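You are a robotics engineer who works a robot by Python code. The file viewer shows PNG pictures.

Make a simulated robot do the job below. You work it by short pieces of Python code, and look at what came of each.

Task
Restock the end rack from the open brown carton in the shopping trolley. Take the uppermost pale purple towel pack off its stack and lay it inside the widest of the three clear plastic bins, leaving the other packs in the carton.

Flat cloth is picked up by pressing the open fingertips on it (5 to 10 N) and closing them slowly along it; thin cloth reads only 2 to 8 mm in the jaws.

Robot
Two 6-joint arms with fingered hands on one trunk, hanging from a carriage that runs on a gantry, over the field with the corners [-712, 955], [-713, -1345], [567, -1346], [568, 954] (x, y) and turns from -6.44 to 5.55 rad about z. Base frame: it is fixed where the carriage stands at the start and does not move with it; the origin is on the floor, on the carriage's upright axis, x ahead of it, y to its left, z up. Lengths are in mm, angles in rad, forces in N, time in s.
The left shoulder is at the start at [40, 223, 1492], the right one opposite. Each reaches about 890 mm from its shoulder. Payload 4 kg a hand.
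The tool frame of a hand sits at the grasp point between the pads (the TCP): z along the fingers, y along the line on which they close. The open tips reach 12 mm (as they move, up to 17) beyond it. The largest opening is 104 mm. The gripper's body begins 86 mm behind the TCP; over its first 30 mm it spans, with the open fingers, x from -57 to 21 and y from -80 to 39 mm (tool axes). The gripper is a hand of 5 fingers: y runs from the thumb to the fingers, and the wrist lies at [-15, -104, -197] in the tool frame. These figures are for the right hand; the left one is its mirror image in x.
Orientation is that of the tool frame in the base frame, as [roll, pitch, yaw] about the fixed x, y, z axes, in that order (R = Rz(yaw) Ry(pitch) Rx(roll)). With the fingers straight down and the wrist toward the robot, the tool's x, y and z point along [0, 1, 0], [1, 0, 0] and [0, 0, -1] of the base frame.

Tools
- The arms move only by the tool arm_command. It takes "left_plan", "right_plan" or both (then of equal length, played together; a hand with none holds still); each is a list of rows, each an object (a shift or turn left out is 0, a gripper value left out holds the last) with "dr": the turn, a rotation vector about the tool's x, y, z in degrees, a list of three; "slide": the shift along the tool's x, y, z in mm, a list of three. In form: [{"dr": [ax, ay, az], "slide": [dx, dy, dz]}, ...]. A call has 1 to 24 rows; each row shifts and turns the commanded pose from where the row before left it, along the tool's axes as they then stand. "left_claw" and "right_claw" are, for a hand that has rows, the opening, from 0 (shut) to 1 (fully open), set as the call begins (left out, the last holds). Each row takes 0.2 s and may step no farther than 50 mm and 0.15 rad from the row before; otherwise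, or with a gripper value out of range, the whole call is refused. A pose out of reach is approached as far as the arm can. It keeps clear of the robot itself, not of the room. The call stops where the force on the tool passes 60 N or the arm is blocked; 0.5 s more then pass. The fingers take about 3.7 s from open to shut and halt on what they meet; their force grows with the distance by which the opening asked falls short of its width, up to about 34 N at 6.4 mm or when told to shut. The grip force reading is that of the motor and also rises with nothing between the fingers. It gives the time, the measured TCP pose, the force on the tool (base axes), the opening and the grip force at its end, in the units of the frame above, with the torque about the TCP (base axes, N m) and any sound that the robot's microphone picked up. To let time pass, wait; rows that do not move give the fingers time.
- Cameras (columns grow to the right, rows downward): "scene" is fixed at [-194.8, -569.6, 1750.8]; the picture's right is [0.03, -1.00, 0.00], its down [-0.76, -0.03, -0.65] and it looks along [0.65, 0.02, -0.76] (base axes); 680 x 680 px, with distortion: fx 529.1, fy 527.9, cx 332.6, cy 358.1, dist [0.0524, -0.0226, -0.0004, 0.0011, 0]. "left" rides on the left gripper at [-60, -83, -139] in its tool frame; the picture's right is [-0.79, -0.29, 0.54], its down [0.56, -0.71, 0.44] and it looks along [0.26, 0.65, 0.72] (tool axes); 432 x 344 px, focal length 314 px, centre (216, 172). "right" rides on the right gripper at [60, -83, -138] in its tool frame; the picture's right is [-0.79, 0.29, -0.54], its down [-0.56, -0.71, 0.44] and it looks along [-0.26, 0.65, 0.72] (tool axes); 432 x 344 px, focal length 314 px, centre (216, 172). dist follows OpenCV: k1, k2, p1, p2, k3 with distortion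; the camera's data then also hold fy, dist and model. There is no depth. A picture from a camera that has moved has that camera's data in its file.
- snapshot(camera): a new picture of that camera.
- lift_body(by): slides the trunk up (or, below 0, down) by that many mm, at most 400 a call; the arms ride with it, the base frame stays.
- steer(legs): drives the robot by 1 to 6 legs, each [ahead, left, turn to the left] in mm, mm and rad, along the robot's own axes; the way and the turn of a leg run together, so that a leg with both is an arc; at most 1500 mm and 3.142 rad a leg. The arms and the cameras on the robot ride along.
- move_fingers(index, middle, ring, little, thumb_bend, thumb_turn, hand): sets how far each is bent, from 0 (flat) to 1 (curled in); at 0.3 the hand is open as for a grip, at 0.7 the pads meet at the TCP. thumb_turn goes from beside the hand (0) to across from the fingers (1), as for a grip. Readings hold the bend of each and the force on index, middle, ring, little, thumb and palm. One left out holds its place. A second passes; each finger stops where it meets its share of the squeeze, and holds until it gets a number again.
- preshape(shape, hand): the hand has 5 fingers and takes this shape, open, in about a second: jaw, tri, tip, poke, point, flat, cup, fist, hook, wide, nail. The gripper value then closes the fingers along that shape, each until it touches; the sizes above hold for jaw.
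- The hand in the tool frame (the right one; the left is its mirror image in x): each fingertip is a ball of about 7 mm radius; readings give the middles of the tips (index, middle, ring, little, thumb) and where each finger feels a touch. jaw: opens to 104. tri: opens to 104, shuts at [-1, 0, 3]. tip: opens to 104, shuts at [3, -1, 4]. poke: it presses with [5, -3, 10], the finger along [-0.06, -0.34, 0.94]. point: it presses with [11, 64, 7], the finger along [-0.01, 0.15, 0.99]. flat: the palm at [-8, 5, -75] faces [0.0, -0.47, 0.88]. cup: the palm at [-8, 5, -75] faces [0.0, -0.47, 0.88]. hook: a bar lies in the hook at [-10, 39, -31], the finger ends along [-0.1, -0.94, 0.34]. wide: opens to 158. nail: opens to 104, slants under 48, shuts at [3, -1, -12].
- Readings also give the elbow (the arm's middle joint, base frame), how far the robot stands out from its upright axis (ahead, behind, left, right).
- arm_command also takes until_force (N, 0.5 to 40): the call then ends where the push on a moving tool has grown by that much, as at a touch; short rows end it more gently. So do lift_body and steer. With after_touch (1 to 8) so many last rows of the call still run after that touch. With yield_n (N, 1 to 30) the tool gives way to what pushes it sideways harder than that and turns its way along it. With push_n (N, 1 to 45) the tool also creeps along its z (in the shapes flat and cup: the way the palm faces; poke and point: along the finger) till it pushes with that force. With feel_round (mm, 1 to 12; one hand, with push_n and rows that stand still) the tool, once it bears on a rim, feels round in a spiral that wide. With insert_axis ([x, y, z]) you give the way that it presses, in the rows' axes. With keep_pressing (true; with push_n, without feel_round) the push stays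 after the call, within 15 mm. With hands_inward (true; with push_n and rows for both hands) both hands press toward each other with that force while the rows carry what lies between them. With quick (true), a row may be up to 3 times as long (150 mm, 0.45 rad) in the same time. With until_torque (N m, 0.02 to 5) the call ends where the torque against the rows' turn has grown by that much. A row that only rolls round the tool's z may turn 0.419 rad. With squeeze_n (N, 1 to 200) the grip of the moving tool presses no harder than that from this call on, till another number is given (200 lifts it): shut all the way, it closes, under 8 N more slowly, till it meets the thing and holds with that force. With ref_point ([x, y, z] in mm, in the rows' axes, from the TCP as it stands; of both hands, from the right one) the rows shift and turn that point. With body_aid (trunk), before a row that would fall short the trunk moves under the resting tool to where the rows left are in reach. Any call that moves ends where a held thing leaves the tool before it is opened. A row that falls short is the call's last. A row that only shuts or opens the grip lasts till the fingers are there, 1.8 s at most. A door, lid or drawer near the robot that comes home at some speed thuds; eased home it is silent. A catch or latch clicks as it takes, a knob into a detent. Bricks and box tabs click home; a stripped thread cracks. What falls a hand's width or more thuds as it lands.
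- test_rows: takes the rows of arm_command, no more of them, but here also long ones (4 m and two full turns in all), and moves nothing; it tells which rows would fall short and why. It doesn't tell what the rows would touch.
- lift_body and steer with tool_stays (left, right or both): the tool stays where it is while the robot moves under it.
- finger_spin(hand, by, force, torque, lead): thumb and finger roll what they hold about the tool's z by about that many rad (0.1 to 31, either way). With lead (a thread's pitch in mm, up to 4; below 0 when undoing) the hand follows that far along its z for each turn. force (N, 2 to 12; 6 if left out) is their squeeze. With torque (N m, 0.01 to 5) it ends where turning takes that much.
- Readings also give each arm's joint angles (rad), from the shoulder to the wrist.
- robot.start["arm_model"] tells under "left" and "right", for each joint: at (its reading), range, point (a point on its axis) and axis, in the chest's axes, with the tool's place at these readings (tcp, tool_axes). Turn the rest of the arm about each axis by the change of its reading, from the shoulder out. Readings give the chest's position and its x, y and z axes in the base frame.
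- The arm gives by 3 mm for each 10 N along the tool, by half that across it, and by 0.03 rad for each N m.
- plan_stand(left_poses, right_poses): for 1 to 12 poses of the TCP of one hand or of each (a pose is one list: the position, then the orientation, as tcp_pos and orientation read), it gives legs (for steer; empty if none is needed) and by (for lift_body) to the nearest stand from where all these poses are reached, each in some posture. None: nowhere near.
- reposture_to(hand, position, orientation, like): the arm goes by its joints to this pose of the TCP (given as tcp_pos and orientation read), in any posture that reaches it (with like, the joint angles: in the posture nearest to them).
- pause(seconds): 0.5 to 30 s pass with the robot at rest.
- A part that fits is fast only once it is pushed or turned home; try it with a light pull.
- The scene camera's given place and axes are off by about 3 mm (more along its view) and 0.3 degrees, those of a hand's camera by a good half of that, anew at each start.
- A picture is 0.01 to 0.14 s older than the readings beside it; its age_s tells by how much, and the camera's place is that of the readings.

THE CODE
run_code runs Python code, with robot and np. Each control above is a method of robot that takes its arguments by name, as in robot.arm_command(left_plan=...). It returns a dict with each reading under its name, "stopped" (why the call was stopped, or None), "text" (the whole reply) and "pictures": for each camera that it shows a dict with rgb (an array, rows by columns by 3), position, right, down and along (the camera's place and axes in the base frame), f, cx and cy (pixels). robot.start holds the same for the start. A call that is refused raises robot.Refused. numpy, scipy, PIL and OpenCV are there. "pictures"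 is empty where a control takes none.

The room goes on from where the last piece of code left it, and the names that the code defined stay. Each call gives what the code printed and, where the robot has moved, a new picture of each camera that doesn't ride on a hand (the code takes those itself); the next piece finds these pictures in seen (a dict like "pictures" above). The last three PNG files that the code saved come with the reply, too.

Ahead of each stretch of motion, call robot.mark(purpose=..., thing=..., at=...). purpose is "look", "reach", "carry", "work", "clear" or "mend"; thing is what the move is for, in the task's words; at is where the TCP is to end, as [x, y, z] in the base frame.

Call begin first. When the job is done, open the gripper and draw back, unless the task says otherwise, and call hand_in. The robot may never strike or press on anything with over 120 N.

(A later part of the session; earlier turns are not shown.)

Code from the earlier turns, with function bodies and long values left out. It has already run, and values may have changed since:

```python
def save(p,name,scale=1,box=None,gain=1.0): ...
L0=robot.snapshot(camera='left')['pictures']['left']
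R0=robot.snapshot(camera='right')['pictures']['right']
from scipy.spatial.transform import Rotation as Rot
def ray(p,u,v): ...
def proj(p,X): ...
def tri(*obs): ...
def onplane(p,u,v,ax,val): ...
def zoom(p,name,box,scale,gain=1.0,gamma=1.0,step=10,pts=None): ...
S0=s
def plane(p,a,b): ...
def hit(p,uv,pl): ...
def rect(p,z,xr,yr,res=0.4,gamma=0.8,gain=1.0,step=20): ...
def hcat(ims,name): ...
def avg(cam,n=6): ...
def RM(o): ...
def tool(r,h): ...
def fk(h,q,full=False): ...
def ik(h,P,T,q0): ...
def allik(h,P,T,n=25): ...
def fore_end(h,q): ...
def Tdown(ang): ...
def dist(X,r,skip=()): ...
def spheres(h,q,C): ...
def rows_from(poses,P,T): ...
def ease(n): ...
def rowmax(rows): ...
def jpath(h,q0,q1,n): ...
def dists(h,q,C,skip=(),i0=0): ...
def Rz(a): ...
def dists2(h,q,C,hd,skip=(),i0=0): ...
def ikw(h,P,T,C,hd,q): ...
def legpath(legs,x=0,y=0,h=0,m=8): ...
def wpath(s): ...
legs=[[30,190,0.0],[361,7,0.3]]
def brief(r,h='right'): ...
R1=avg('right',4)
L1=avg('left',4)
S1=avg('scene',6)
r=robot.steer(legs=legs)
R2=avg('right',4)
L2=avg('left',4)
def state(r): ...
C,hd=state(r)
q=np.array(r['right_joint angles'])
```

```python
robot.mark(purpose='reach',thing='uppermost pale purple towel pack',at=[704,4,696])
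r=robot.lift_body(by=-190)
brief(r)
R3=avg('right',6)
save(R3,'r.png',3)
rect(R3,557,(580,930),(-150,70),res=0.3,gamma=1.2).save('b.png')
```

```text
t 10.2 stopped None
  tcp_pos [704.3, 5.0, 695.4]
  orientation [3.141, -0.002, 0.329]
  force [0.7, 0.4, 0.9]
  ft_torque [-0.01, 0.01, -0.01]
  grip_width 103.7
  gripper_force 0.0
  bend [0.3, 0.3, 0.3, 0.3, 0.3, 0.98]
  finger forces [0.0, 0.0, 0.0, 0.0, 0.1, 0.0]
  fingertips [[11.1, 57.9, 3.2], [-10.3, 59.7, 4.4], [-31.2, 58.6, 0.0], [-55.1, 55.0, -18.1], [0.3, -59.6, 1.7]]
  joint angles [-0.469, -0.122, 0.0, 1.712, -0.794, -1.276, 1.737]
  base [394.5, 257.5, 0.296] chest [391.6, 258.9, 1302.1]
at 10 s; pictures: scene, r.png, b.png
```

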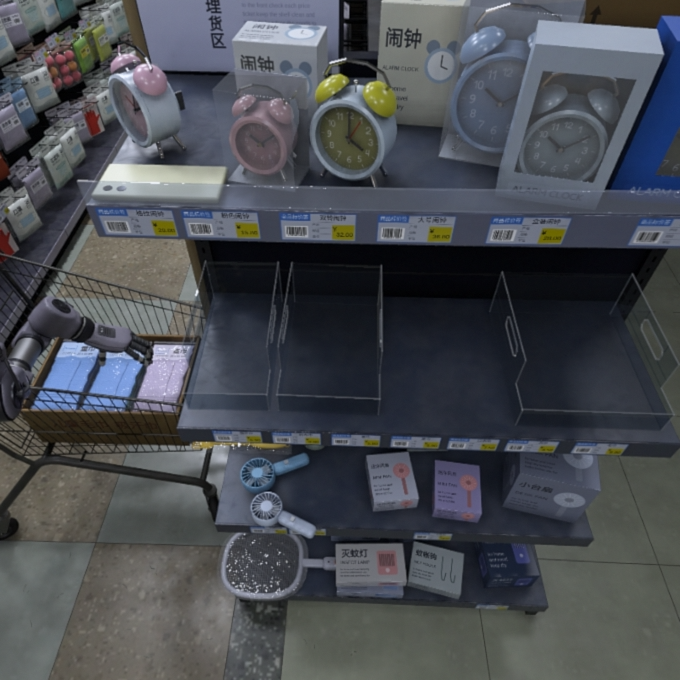

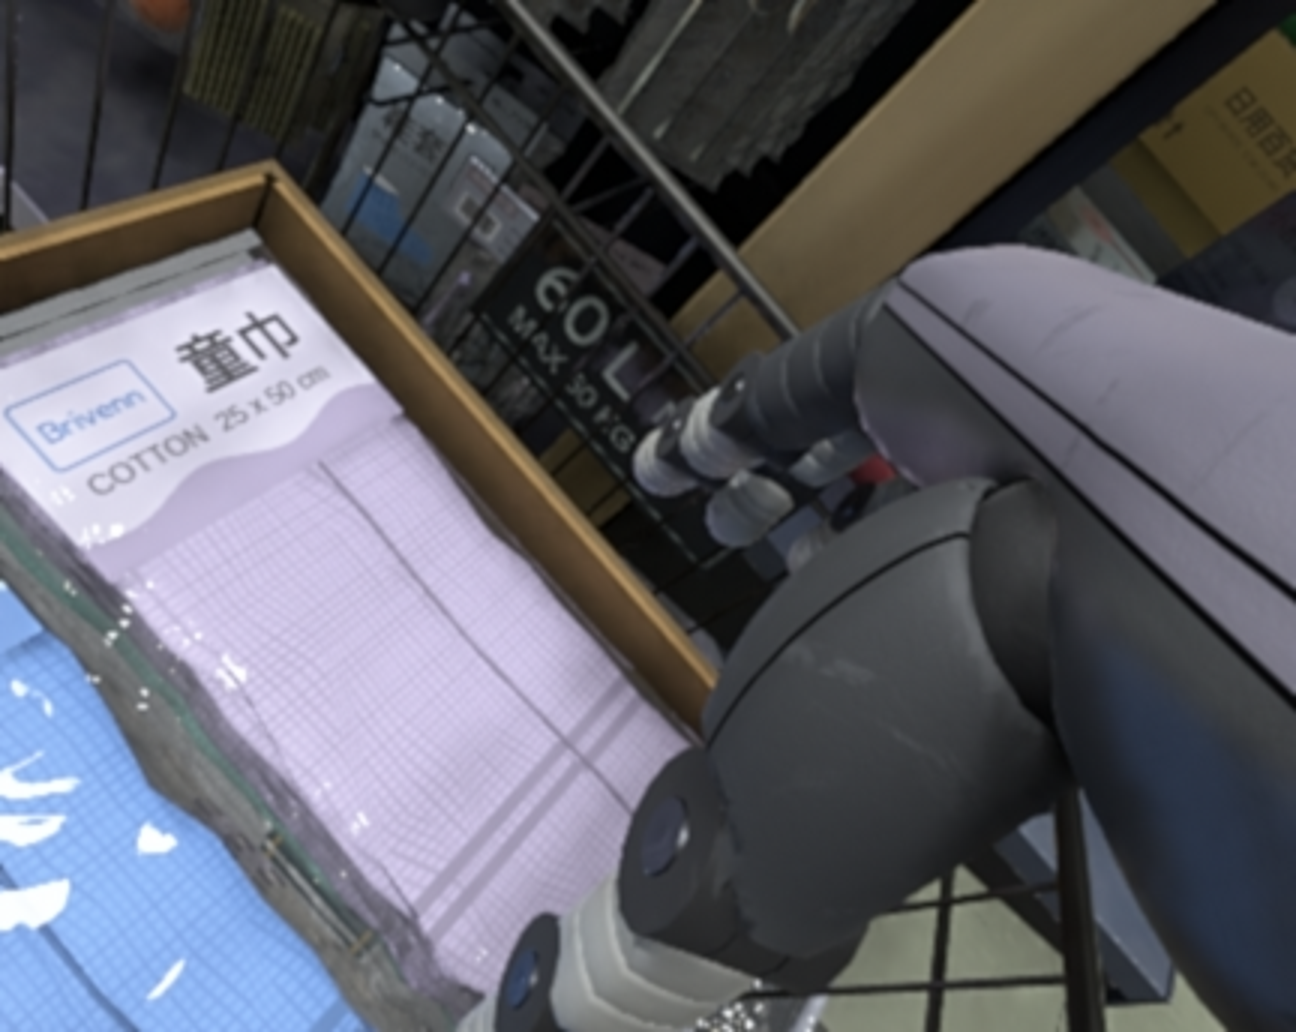

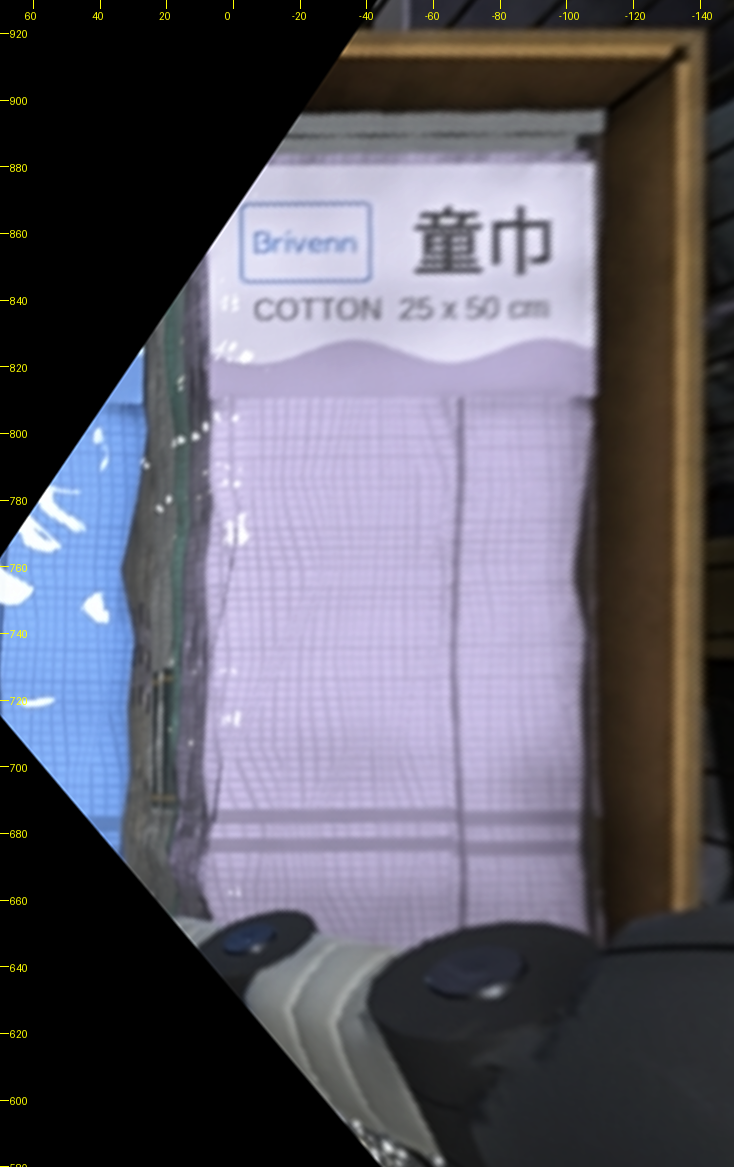

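```python
zoom(R3,'a.png',(40,40,200,180),8,gamma=0.75)
zoom(R3,'b.png',(0,140,170,344),6,gamma=0.75)
zoom(R3,'c.png',(120,120,250,260),8,gamma=0.6)
```

```text
at 10 s; pictures: a.png, b.png, c.png
```

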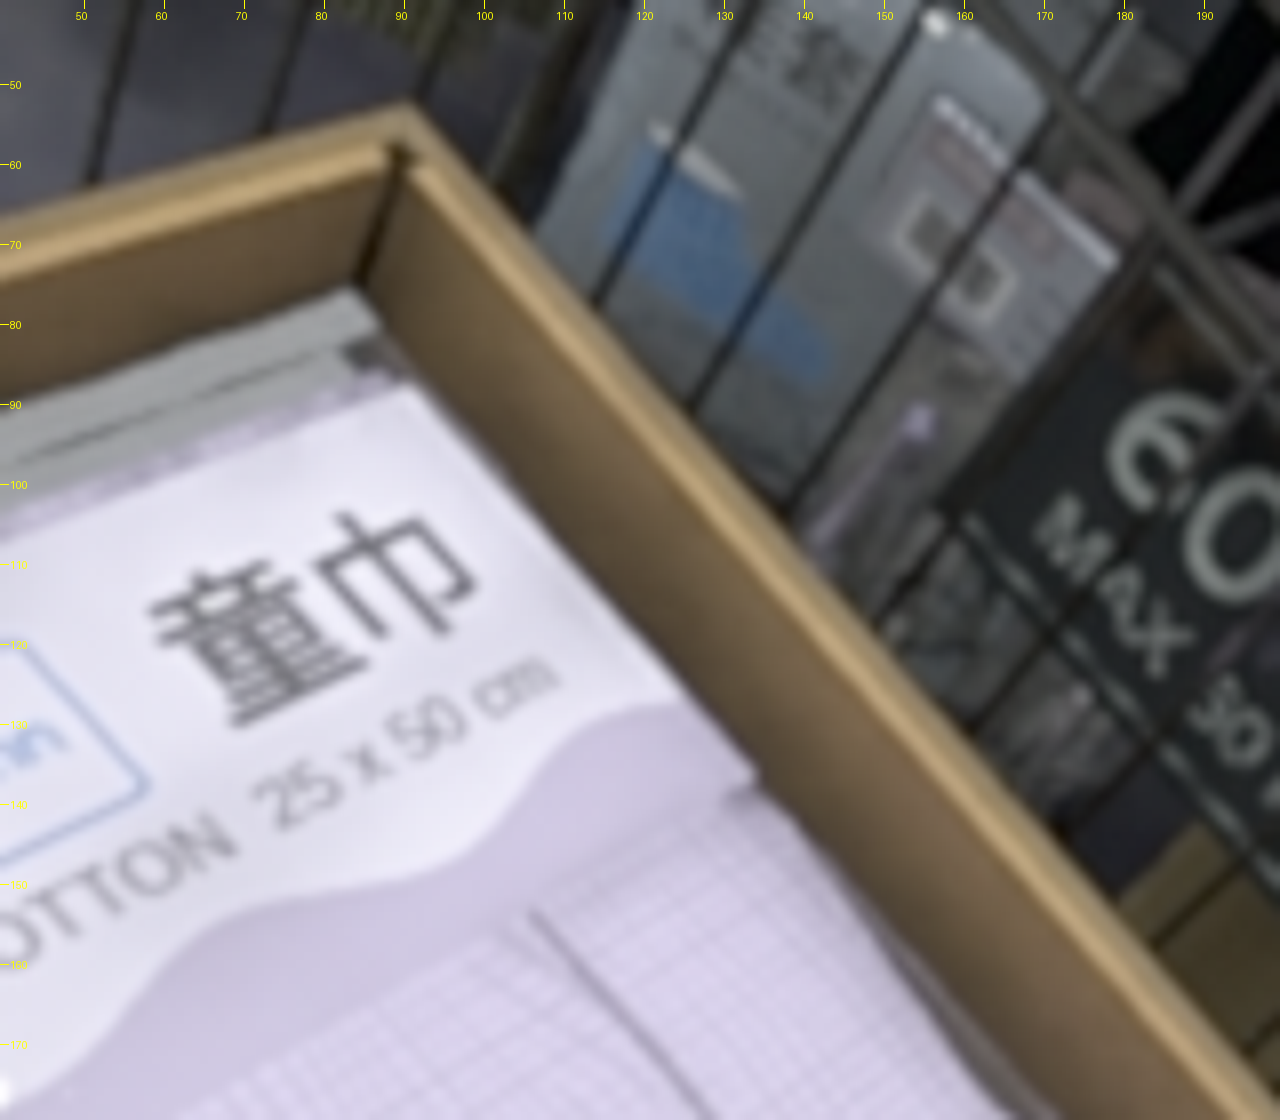

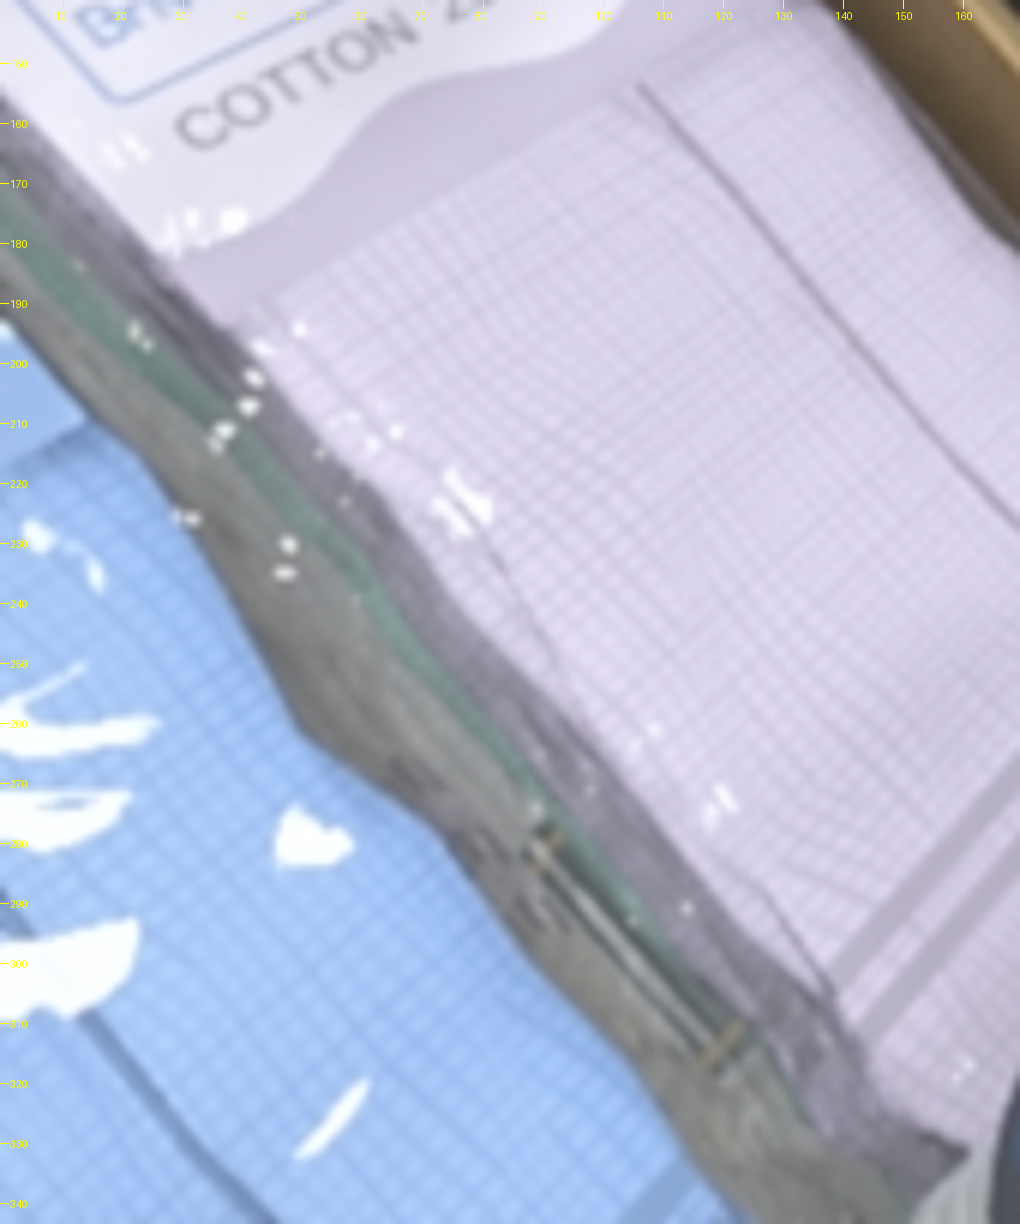

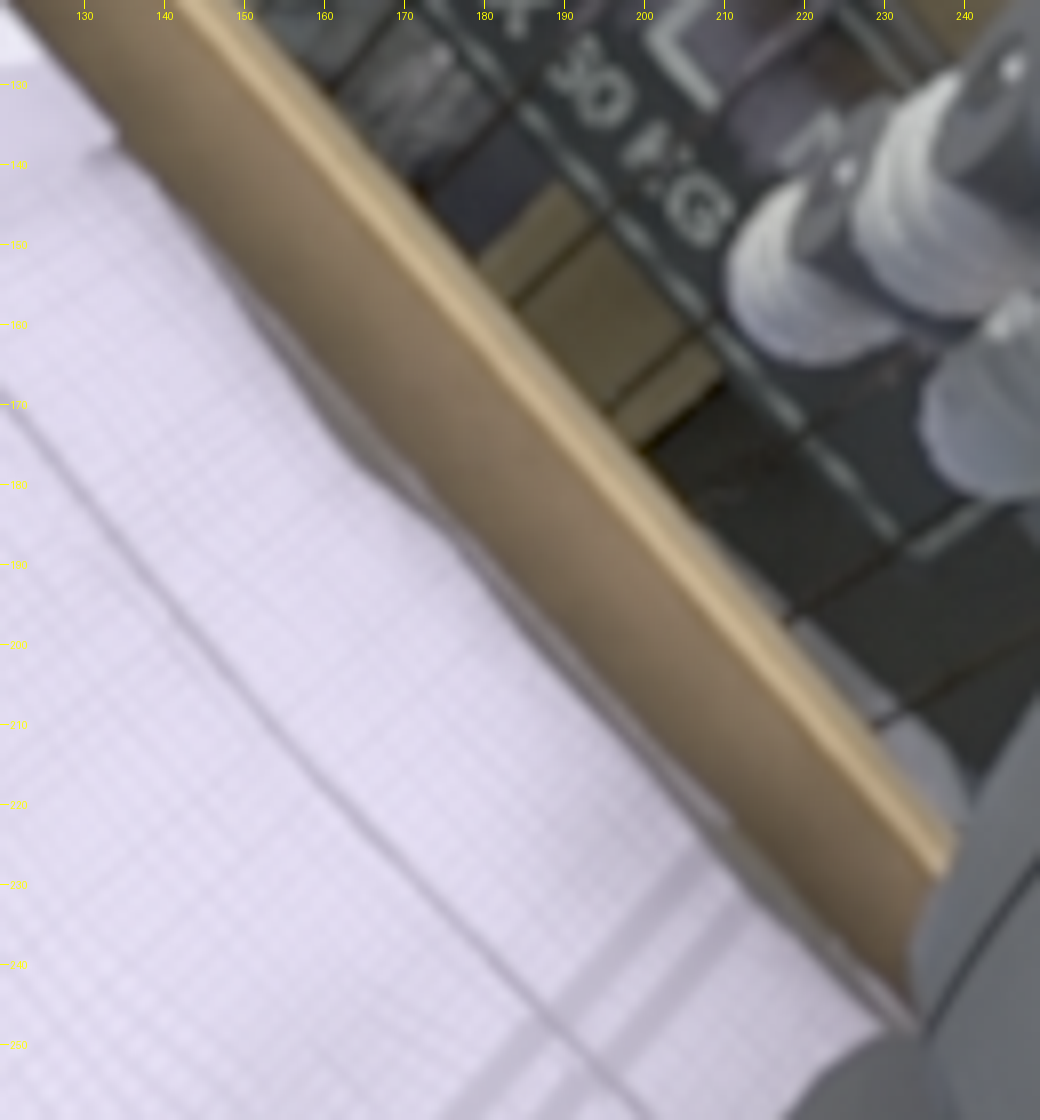

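```python
P,T=tool(r,'right')
print('index proj',proj(R3,P+np.array(r['right_fingertips'])@T.T).round(1))
h=0.5
print('crease',tri((R3,106+h,153+h),(R2,66+h,215+h),(L0,363.5+h,9+h),(R0,183+h,36.5+h)),tri((R3,106+h,153+h),(R2,66+h,215+h)),tri((R3,106+h,153+h),(R0,183+h,36.5+h)))
print('card FR',tri((R3,91+h,87.5+h),(R2,55.5+h,164+h),(R0,214.5+h,34+h)))
print('inner corner top',tri((R3,89.5+h,59+h),(R2,56.5+h,144.5+h),(R0,226.5+h,27.5+h)))
for z in (572,575):
    print('wall outer',[onplane(R3,u+h,v+h,2,z) for u,v in [(90.5,52),(149,120),(239,223)]])
    print('wall inner',[onplane(R3,u+h,v+h,2,z-1.5) for u,v in [(90.5,62),(141.5,120),(237,229.5)]])
    print('R0 inner',[onplane(R0,u+h,v+h,2,z) for u,v in [(225,28),(168,117)]],'outer',[onplane(R0,u+h,v+h,2,z-1.5) for u,v in [(230,29),(170,123)]])
print('card',[onplane(R3,u+h,v+h,2,556) for u,v in [(91,87.5),(134.3,136),(36,194),(14.5,209)]])
```

```text
index proj [[219.1 158.2]
 [243.8 175.2]
 [270.9 190.6]
 [315.8 203.6]
 [162.5 363.5]]
crease (array([811.3, -68. , 556.6]), [1.2, 1.5, 2.1, 0.5]) (array([812.1, -70.8, 553. ]), [0.7, 0.7]) (array([810., -68., 558.]), [0.1, 0.1])
card FR (array([ 882.5, -107.5,  557.7]), [2.3, 2.2, 0.5])
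inner corner top (array([ 903.7, -119.8,  572.7]), [0.9, 2.2, 2.3])
wall outer [array([ 911. , -128.5,  572. ]), array([ 813.9, -127.5,  572. ]), array([ 662.7, -127.4,  572. ])]
wall inner [array([ 900.7, -120.4,  570.5]), array([ 818.3, -120.7,  570.5]), array([ 659.5, -120.3,  570.5])]
R0 inner [array([ 897.2, -116.1,  572. ]), array([ 624.4, -117.4,  572. ])] outer [array([ 909.8, -124.8,  570.5]), array([ 619.4, -123.6,  570.5])]
wall outer [array([ 908.9, -125.9,  575. ]), array([ 813. , -124.9,  575. ]), array([ 663.5, -124.8,  575. ])]
wall inner [array([ 898.8, -117.9,  573.5]), array([ 817.4, -118.1,  573.5]), array([ 660.4, -117.8,  573.5])]
R0 inner [array([ 891.4, -115.9,  575. ]), array([ 621.4, -117.2,  575. ])] outer [array([ 903.9, -124.5,  573.5]), array([ 616.4, -123.4,  573.5])]
card [array([ 881.1, -109.4,  556. ]), array([ 811.1, -110.1,  556. ]), array([810.5,   7. , 556. ]), array([808.8,  26.7, 556. ])]
at 10 s; pictures: none, as the robot has not moved
```

```python
from scipy.spatial.transform import Slerp
def line(P0,T0,P1,T1,n,eased=True):
    sl=Slerp([0,1],Rot.from_matrix([T0,T1]));P1=np.array(P1,float)
    return [(P0+(P1-P0)*s,sl(min(s,1)).as_matrix()) for s in (ease(n) if eased else np.arange(1,n+1)/n)]
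def tipsw(r):
    P,T=tool(r,'right');return (P+np.array(r['right_fingertips'])@T.T).round(1)
robot.mark(purpose='reach',thing='uppermost pale purple towel pack',at=[764,-46,590])
r=robot.preshape(shape='wide',hand='right');brief(r)
P,T=tool(r,'right')
rows=rows_from(line(P,T,[764,-46,590],Tdown(-90),8),P,T);print(rowmax(rows))
r=robot.arm_command(right_plan=rows,right_claw=0.715)
brief(r);print(tipsw(r))
R4=avg('right',6);save(R4,'r.png',3)
```

```text
t 11.2 stopped None
  tcp_pos [704.2, 4.8, 695.2]
  orientation [3.141, -0.002, 0.329]
  force [0.7, -0.6, -0.2]
  ft_torque [0.02, -0.03, 0.0]
  grip_width 153.2
  gripper_force 0.1
  bend [0.12, 0.15, 0.14, 0.0, 0.0, 0.96]
  finger forces [0.0, 0.0, 0.0, 0.0, 0.1, 0.0]
  fingertips [[14.0, 85.4, -14.9], [-11.0, 84.4, -14.7], [-33.6, 81.7, -16.0], [-59.5, 75.8, -37.5], [1.0, -84.9, -14.1]]
  joint angles [-0.469, -0.12, 0.0, 1.71, -0.794, -1.276, 1.737]
  base [394.5, 257.5, 0.296] chest [391.4, 258.9, 1302.0]
(np.float64(21.873195163639632), np.float64(0.054834326726711))
t 13.2 stopped None
  tcp_pos [764.8, -47.9, 590.3]
  orientation [-3.14, -0.002, -0.003]
  force [0.4, 0.2, -0.1]
  ft_torque [0.01, 0.0, -0.04]
  grip_width 111.4
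  gripper_force 0.1
  bend [0.29, 0.28, 0.27, 0.26, 0.19, 0.97]
  finger forces [0.0, 0.1, 0.1, 0.0, 0.0, 0.0]
  fingertips [[11.4, 60.2, 2.6], [-10.3, 62.8, 2.6], [-32.0, 63.8, -3.2], [-55.8, 59.2, -20.7], [0.6, -63.5, -0.7]]
  joint angles [-0.124, 0.051, 0.0, 1.086, -0.597, -1.237, 2.15]
  base [394.5, 257.5, 0.296] chest [391.3, 258.9, 1302.0]
[[ 776.  -108.1  587.6]
 [ 754.3 -110.7  587.6]
 [ 732.6 -111.6  593.3]
 [ 708.8 -107.   610.8]
 [ 765.6   15.6  591.1]]
at 13 s; pictures: scene, r.png
```

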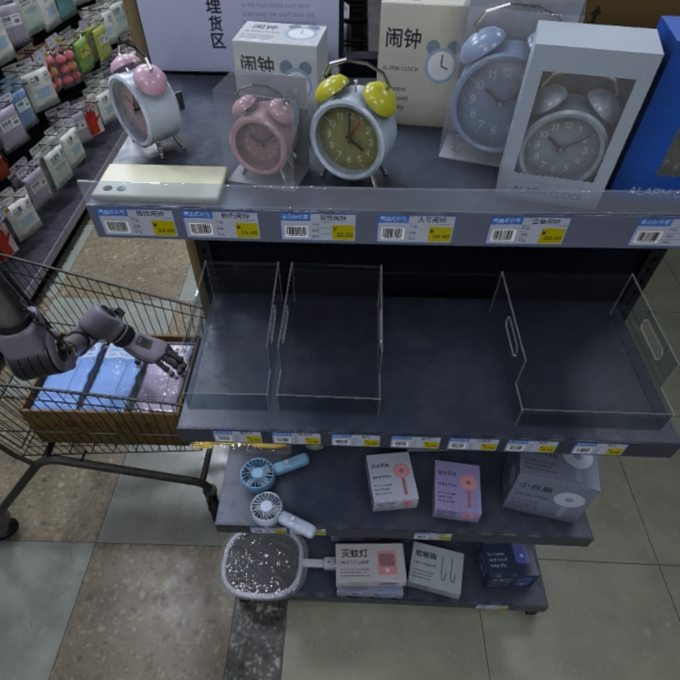

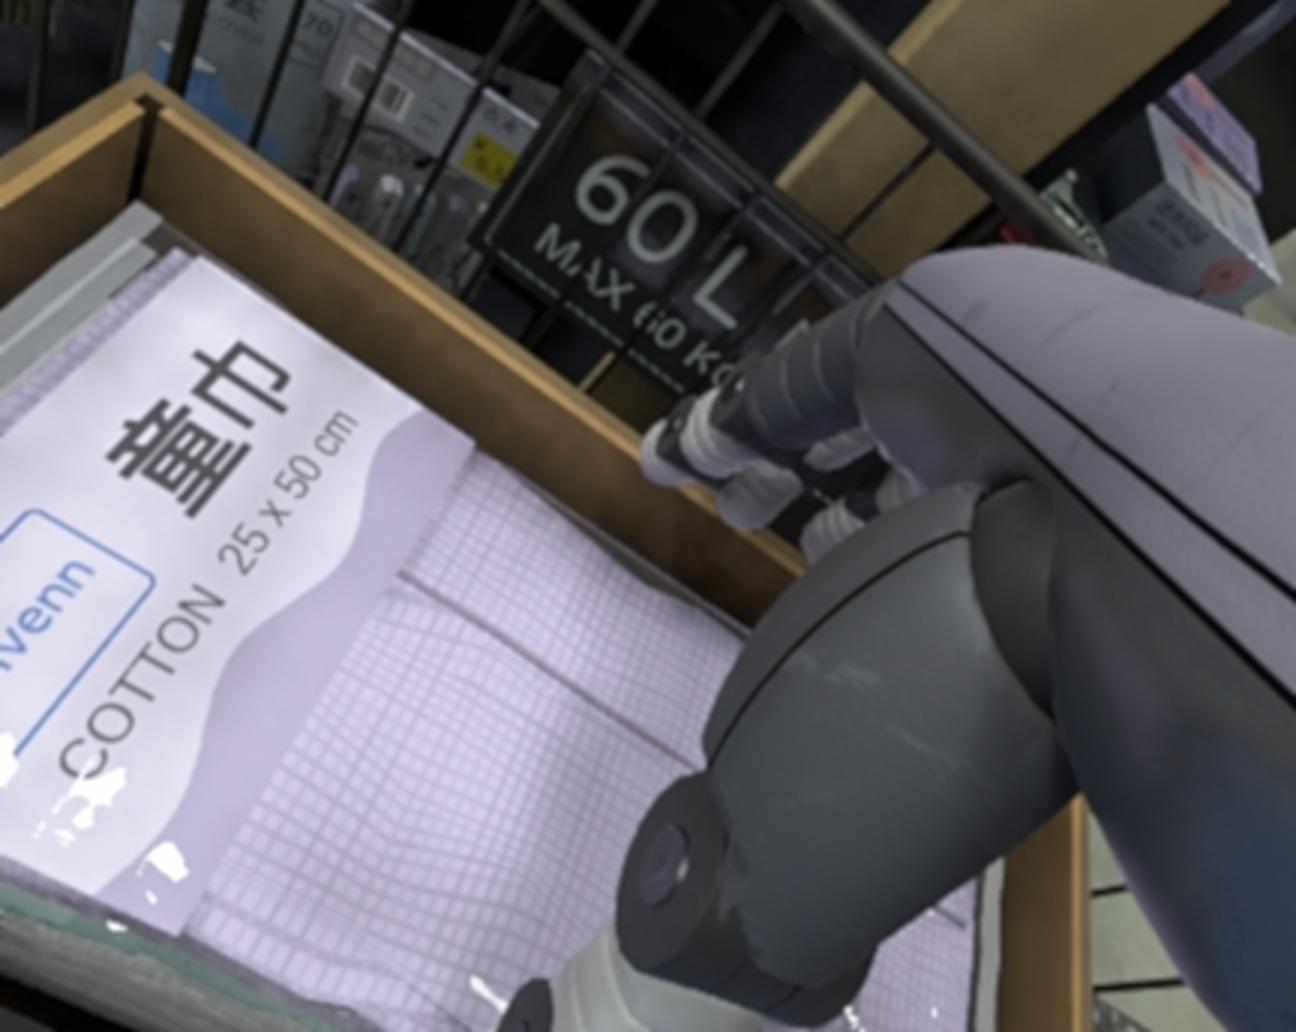

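```python
zoom(R4,'a.png',(20,10,200,210),6,gamma=0.8)
zoom(R4,'b.png',(180,110,310,230),8,gamma=0.6,pts=proj(R4,tipsw(r))-0.5)
rect(R4,556,(620,930),(-160,50),res=0.3,gamma=1.0).save('c.png')
print('crease',tri((R4,133,190.7),(R3,106+h,153+h),(R2,66+h,215+h),(R0,183+h,36.5+h)))
print('card NR',tri((R4,158.5,147),(R3,134.8,136.5)),'card NL',tri((R4,60,312),(R3,36.5,194.5)),'FR',tri((R4,66,85),(R3,91.5,88),(R0,215,34.5)))
print('corner',tri((R4,49.5,33),(R3,90,59.5),(R2,57,145),(R0,227,28)))
```

```text
crease (array([810.6, -68.1, 557.8]), [0.9, 0.5, 1.5, 0.3])
card NR (array([ 810.6, -108.5,  557.5]), [0.3, 0.3]) card NL (array([809.7,   7.8, 558.8]), [0.2, 0.2]) FR (array([ 880.2, -107. ,  558.6]), [0.6, 0.6, 0.2])
corner (array([ 903.6, -119.9,  573.2]), [0.9, 0.9, 2.0, 2.6])
at 13 s; pictures: a.png, b.png, c.png
```

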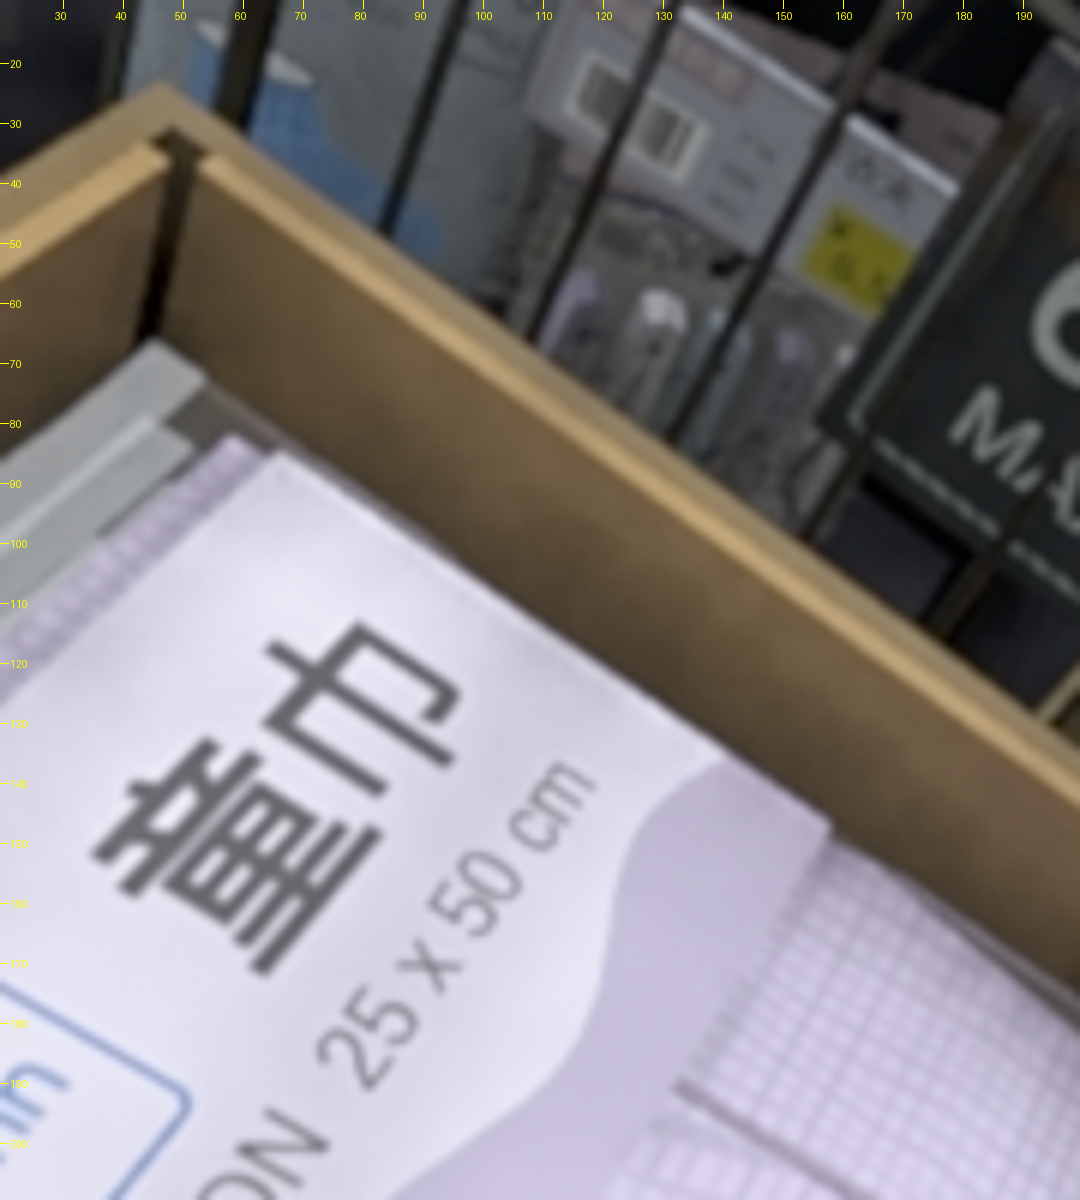

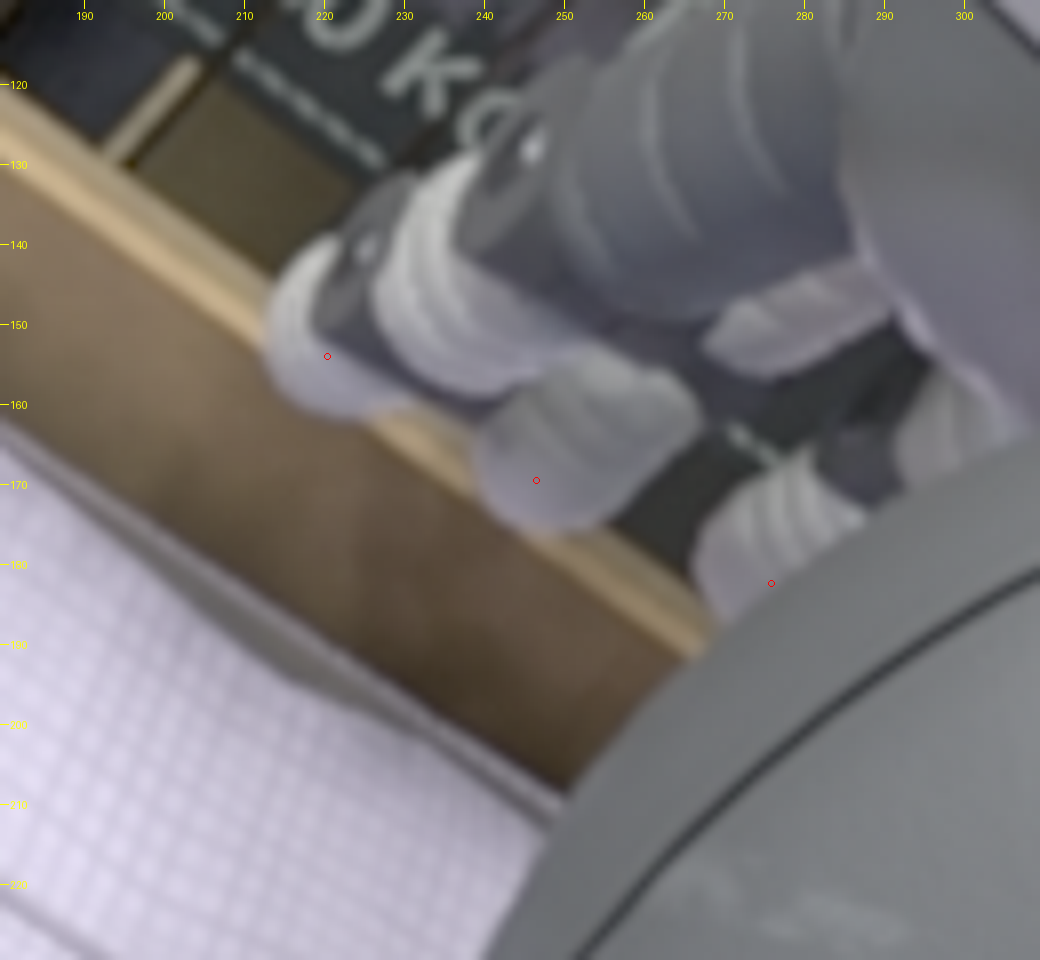

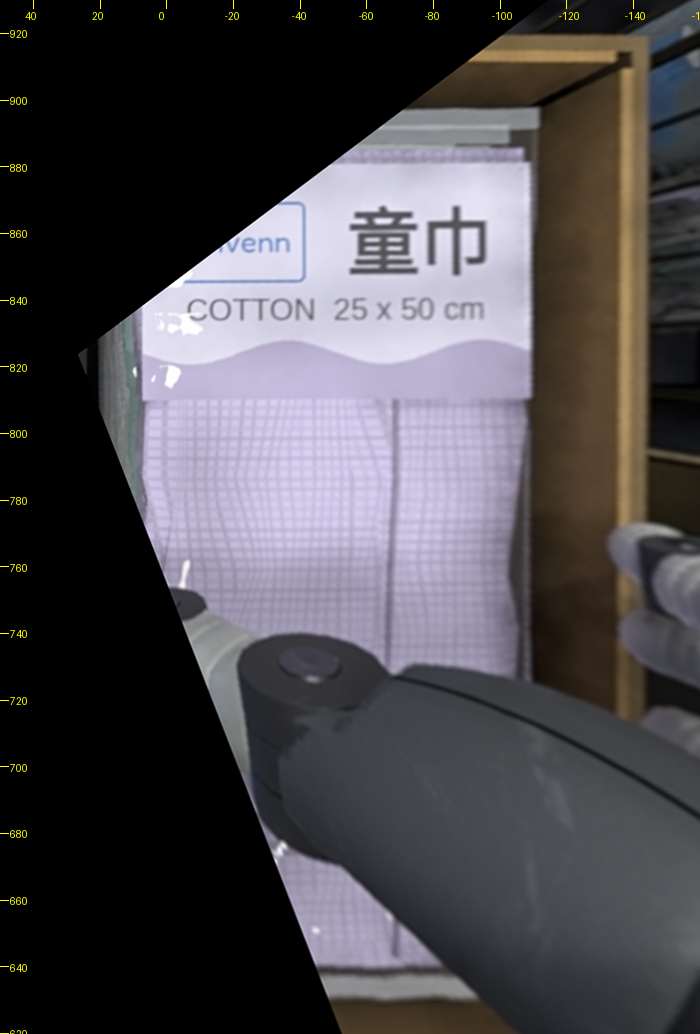

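```python
def Rx(d): return Rot.from_rotvec([np.radians(d),0,0]).as_matrix()
def Ry(d): return Rot.from_rotvec([0,np.radians(d),0]).as_matrix()
def touches(r):
    P,T=tool(r,'right');tp=np.array(r['right_fingertips'])
    for nme,t,c,f in zip(['idx','mid','ring','lit','thumb'],tp,r.get('right_touch',[None]*5),r['right_finger forces']):
        s=''
        if c is not None and not isinstance(c,str): s='touch %s off %s'%((P+T@np.array(c)).round(1),(T@(np.array(c)-t)).round(1))
        print('  ',nme,(P+T@t).round(1),f,s)
P,T=tool(r,'right')
Tg=Rx(-3.0)@Tdown(-90)
Pg=np.array([765,-46.3,553.]);print((Pg+np.array(r['right_fingertips'])@Tg.T).round(1))
poses=line(P,T,[765,-46.3,581],Tg,2,False)+line(np.array([765,-46.3,581.]),Tg,[765,-46.3,569],Tg,3,False)+line(np.array([765,-46.3,569.]),Tg,Pg,Tg,8,False)
robot.mark(purpose='reach',thing='uppermost pale purple towel pack',at=Pg.tolist())
r=robot.arm_command(right_plan=rows_from(poses,P,T),until_force=5)
brief(r);touches(r)
R5=avg('right',4);save(R5,'r.png',3)
```

```text
[[ 776.4 -106.6  553.6]
 [ 754.7 -109.2  553.7]
 [ 733.  -109.8  559.5]
 [ 709.2 -104.3  576.8]
 [ 765.6   17.1  550.4]]
t 16.5 stopped stopped in row 13 (right hand): the force on the tool changed by as much as was asked; the commanded pose now lies on the row's line, as far along as the tool got
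  tcp_pos [762.3, -45.8, 556.6]
  orientation [3.081, 0.0, -0.001]
  force [-0.1, 1.2, 1.9]
  ft_torque [-0.12, 0.01, -0.04]
  grip_width 114.6
  gripper_force 0.1
  bend [0.29, 0.28, 0.27, 0.26, 0.2, 0.97]
  finger forces [0.0, 1.7, 0.0, 0.1, 0.0, 0.0]
  fingertips [[10.6, 62.9, -0.2], [-10.2, 63.4, 1.6], [-32.0, 63.8, -3.2], [-55.8, 59.2, -20.7], [0.6, -63.5, -0.7]]
  touch [None, [-10.5, 74.7, -9.2], None, None, None]
  joint angles [-0.024, 0.026, 0.0, 0.805, -0.724, -1.136, 2.297]
  base [394.5, 257.5, 0.296] chest [391.4, 259.0, 1302.0]
   idx [ 772.8 -108.6  560.6] 0.0 
   mid [ 752.  -109.2  558.8] 1.7 touch [ 751.7 -119.8  570.3] off [ -0.3 -10.6  11.5]
   ring [ 730.2 -109.3  563.7] 0.0 
   lit [ 706.4 -103.6  580.8] 0.1 
   thumb [763.   17.6 553.5] 0.0
at 16 s; pictures: scene, r.png
```

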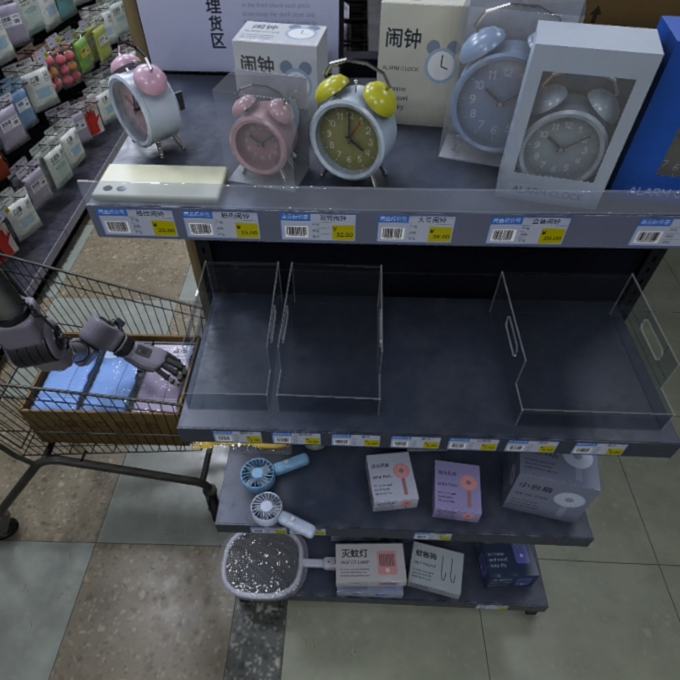

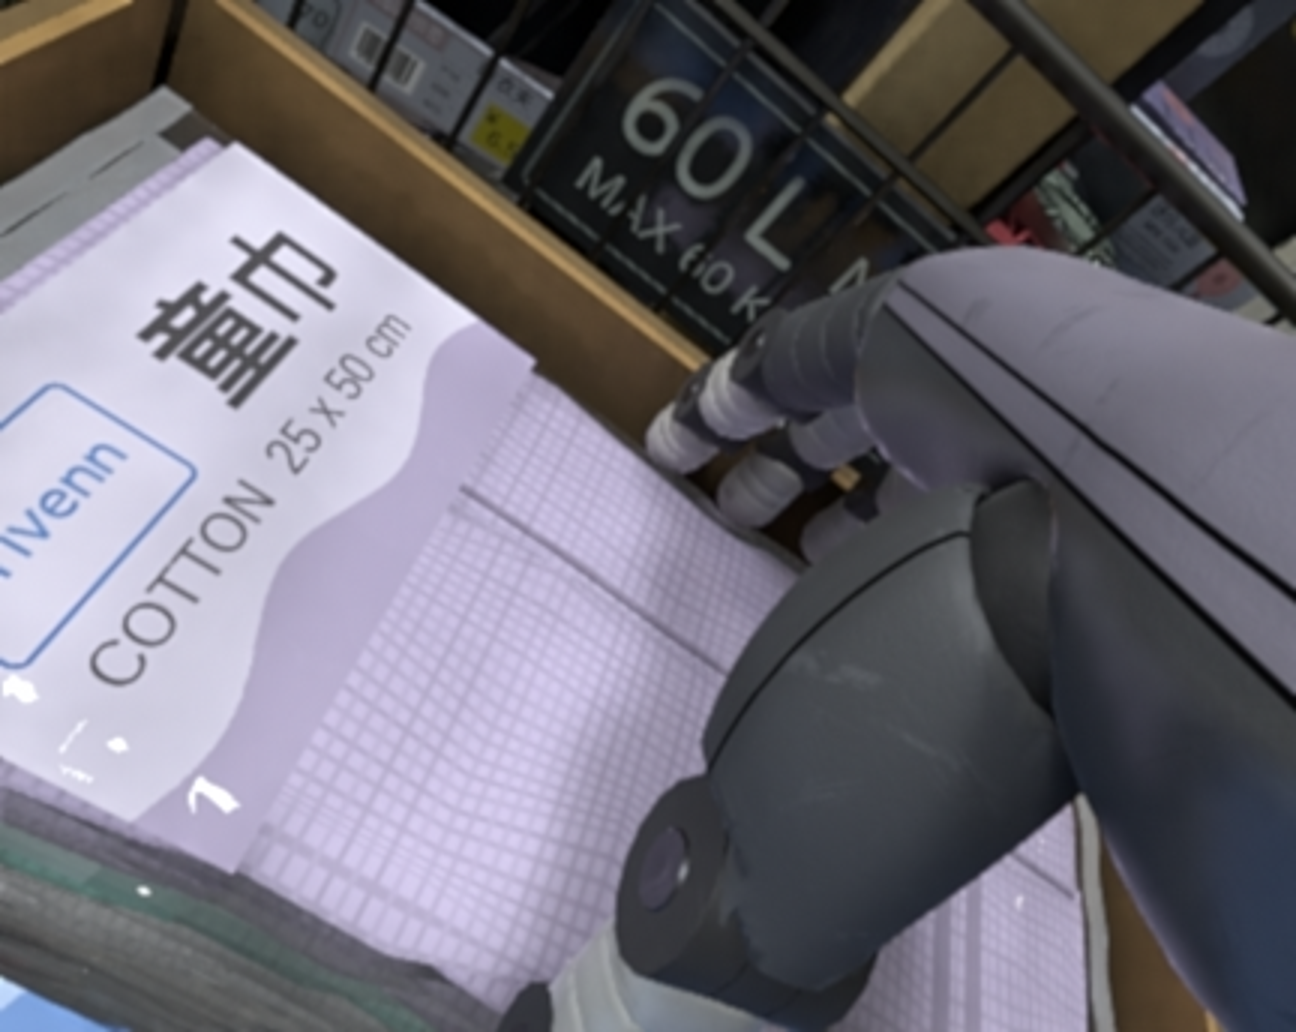

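```python
K=np.array([[810.6,-68.1,557.8],[810.6,-108.5,557.5],[809.7,7.8,558.8],[880.2,-107,558.6]])
print(proj(R4,K).round(1),proj(R5,K).round(1))
zoom(R5,'a.png',(0,0,432,344),3,step=20,pts=proj(R5,K)-.5)
zoom(R5,'b.png',(180,90,320,220),8,gamma=0.6,pts=proj(R5,tipsw(r))-0.5)
S5=avg('scene',6);zoom(S5,'c.png',(100,320,220,420),10,gamma=0.6)
```

```text
[[132.5 189.3]
 [158.7 146.6]
 [ 59.6 312.2]
 [ 67.   84.7]] [[156.  158.9]
 [180.2 118.2]
 [ 82.3 287.7]
 [ 81.6  46.1]]
at 16 s; pictures: a.png, b.png, c.png
```

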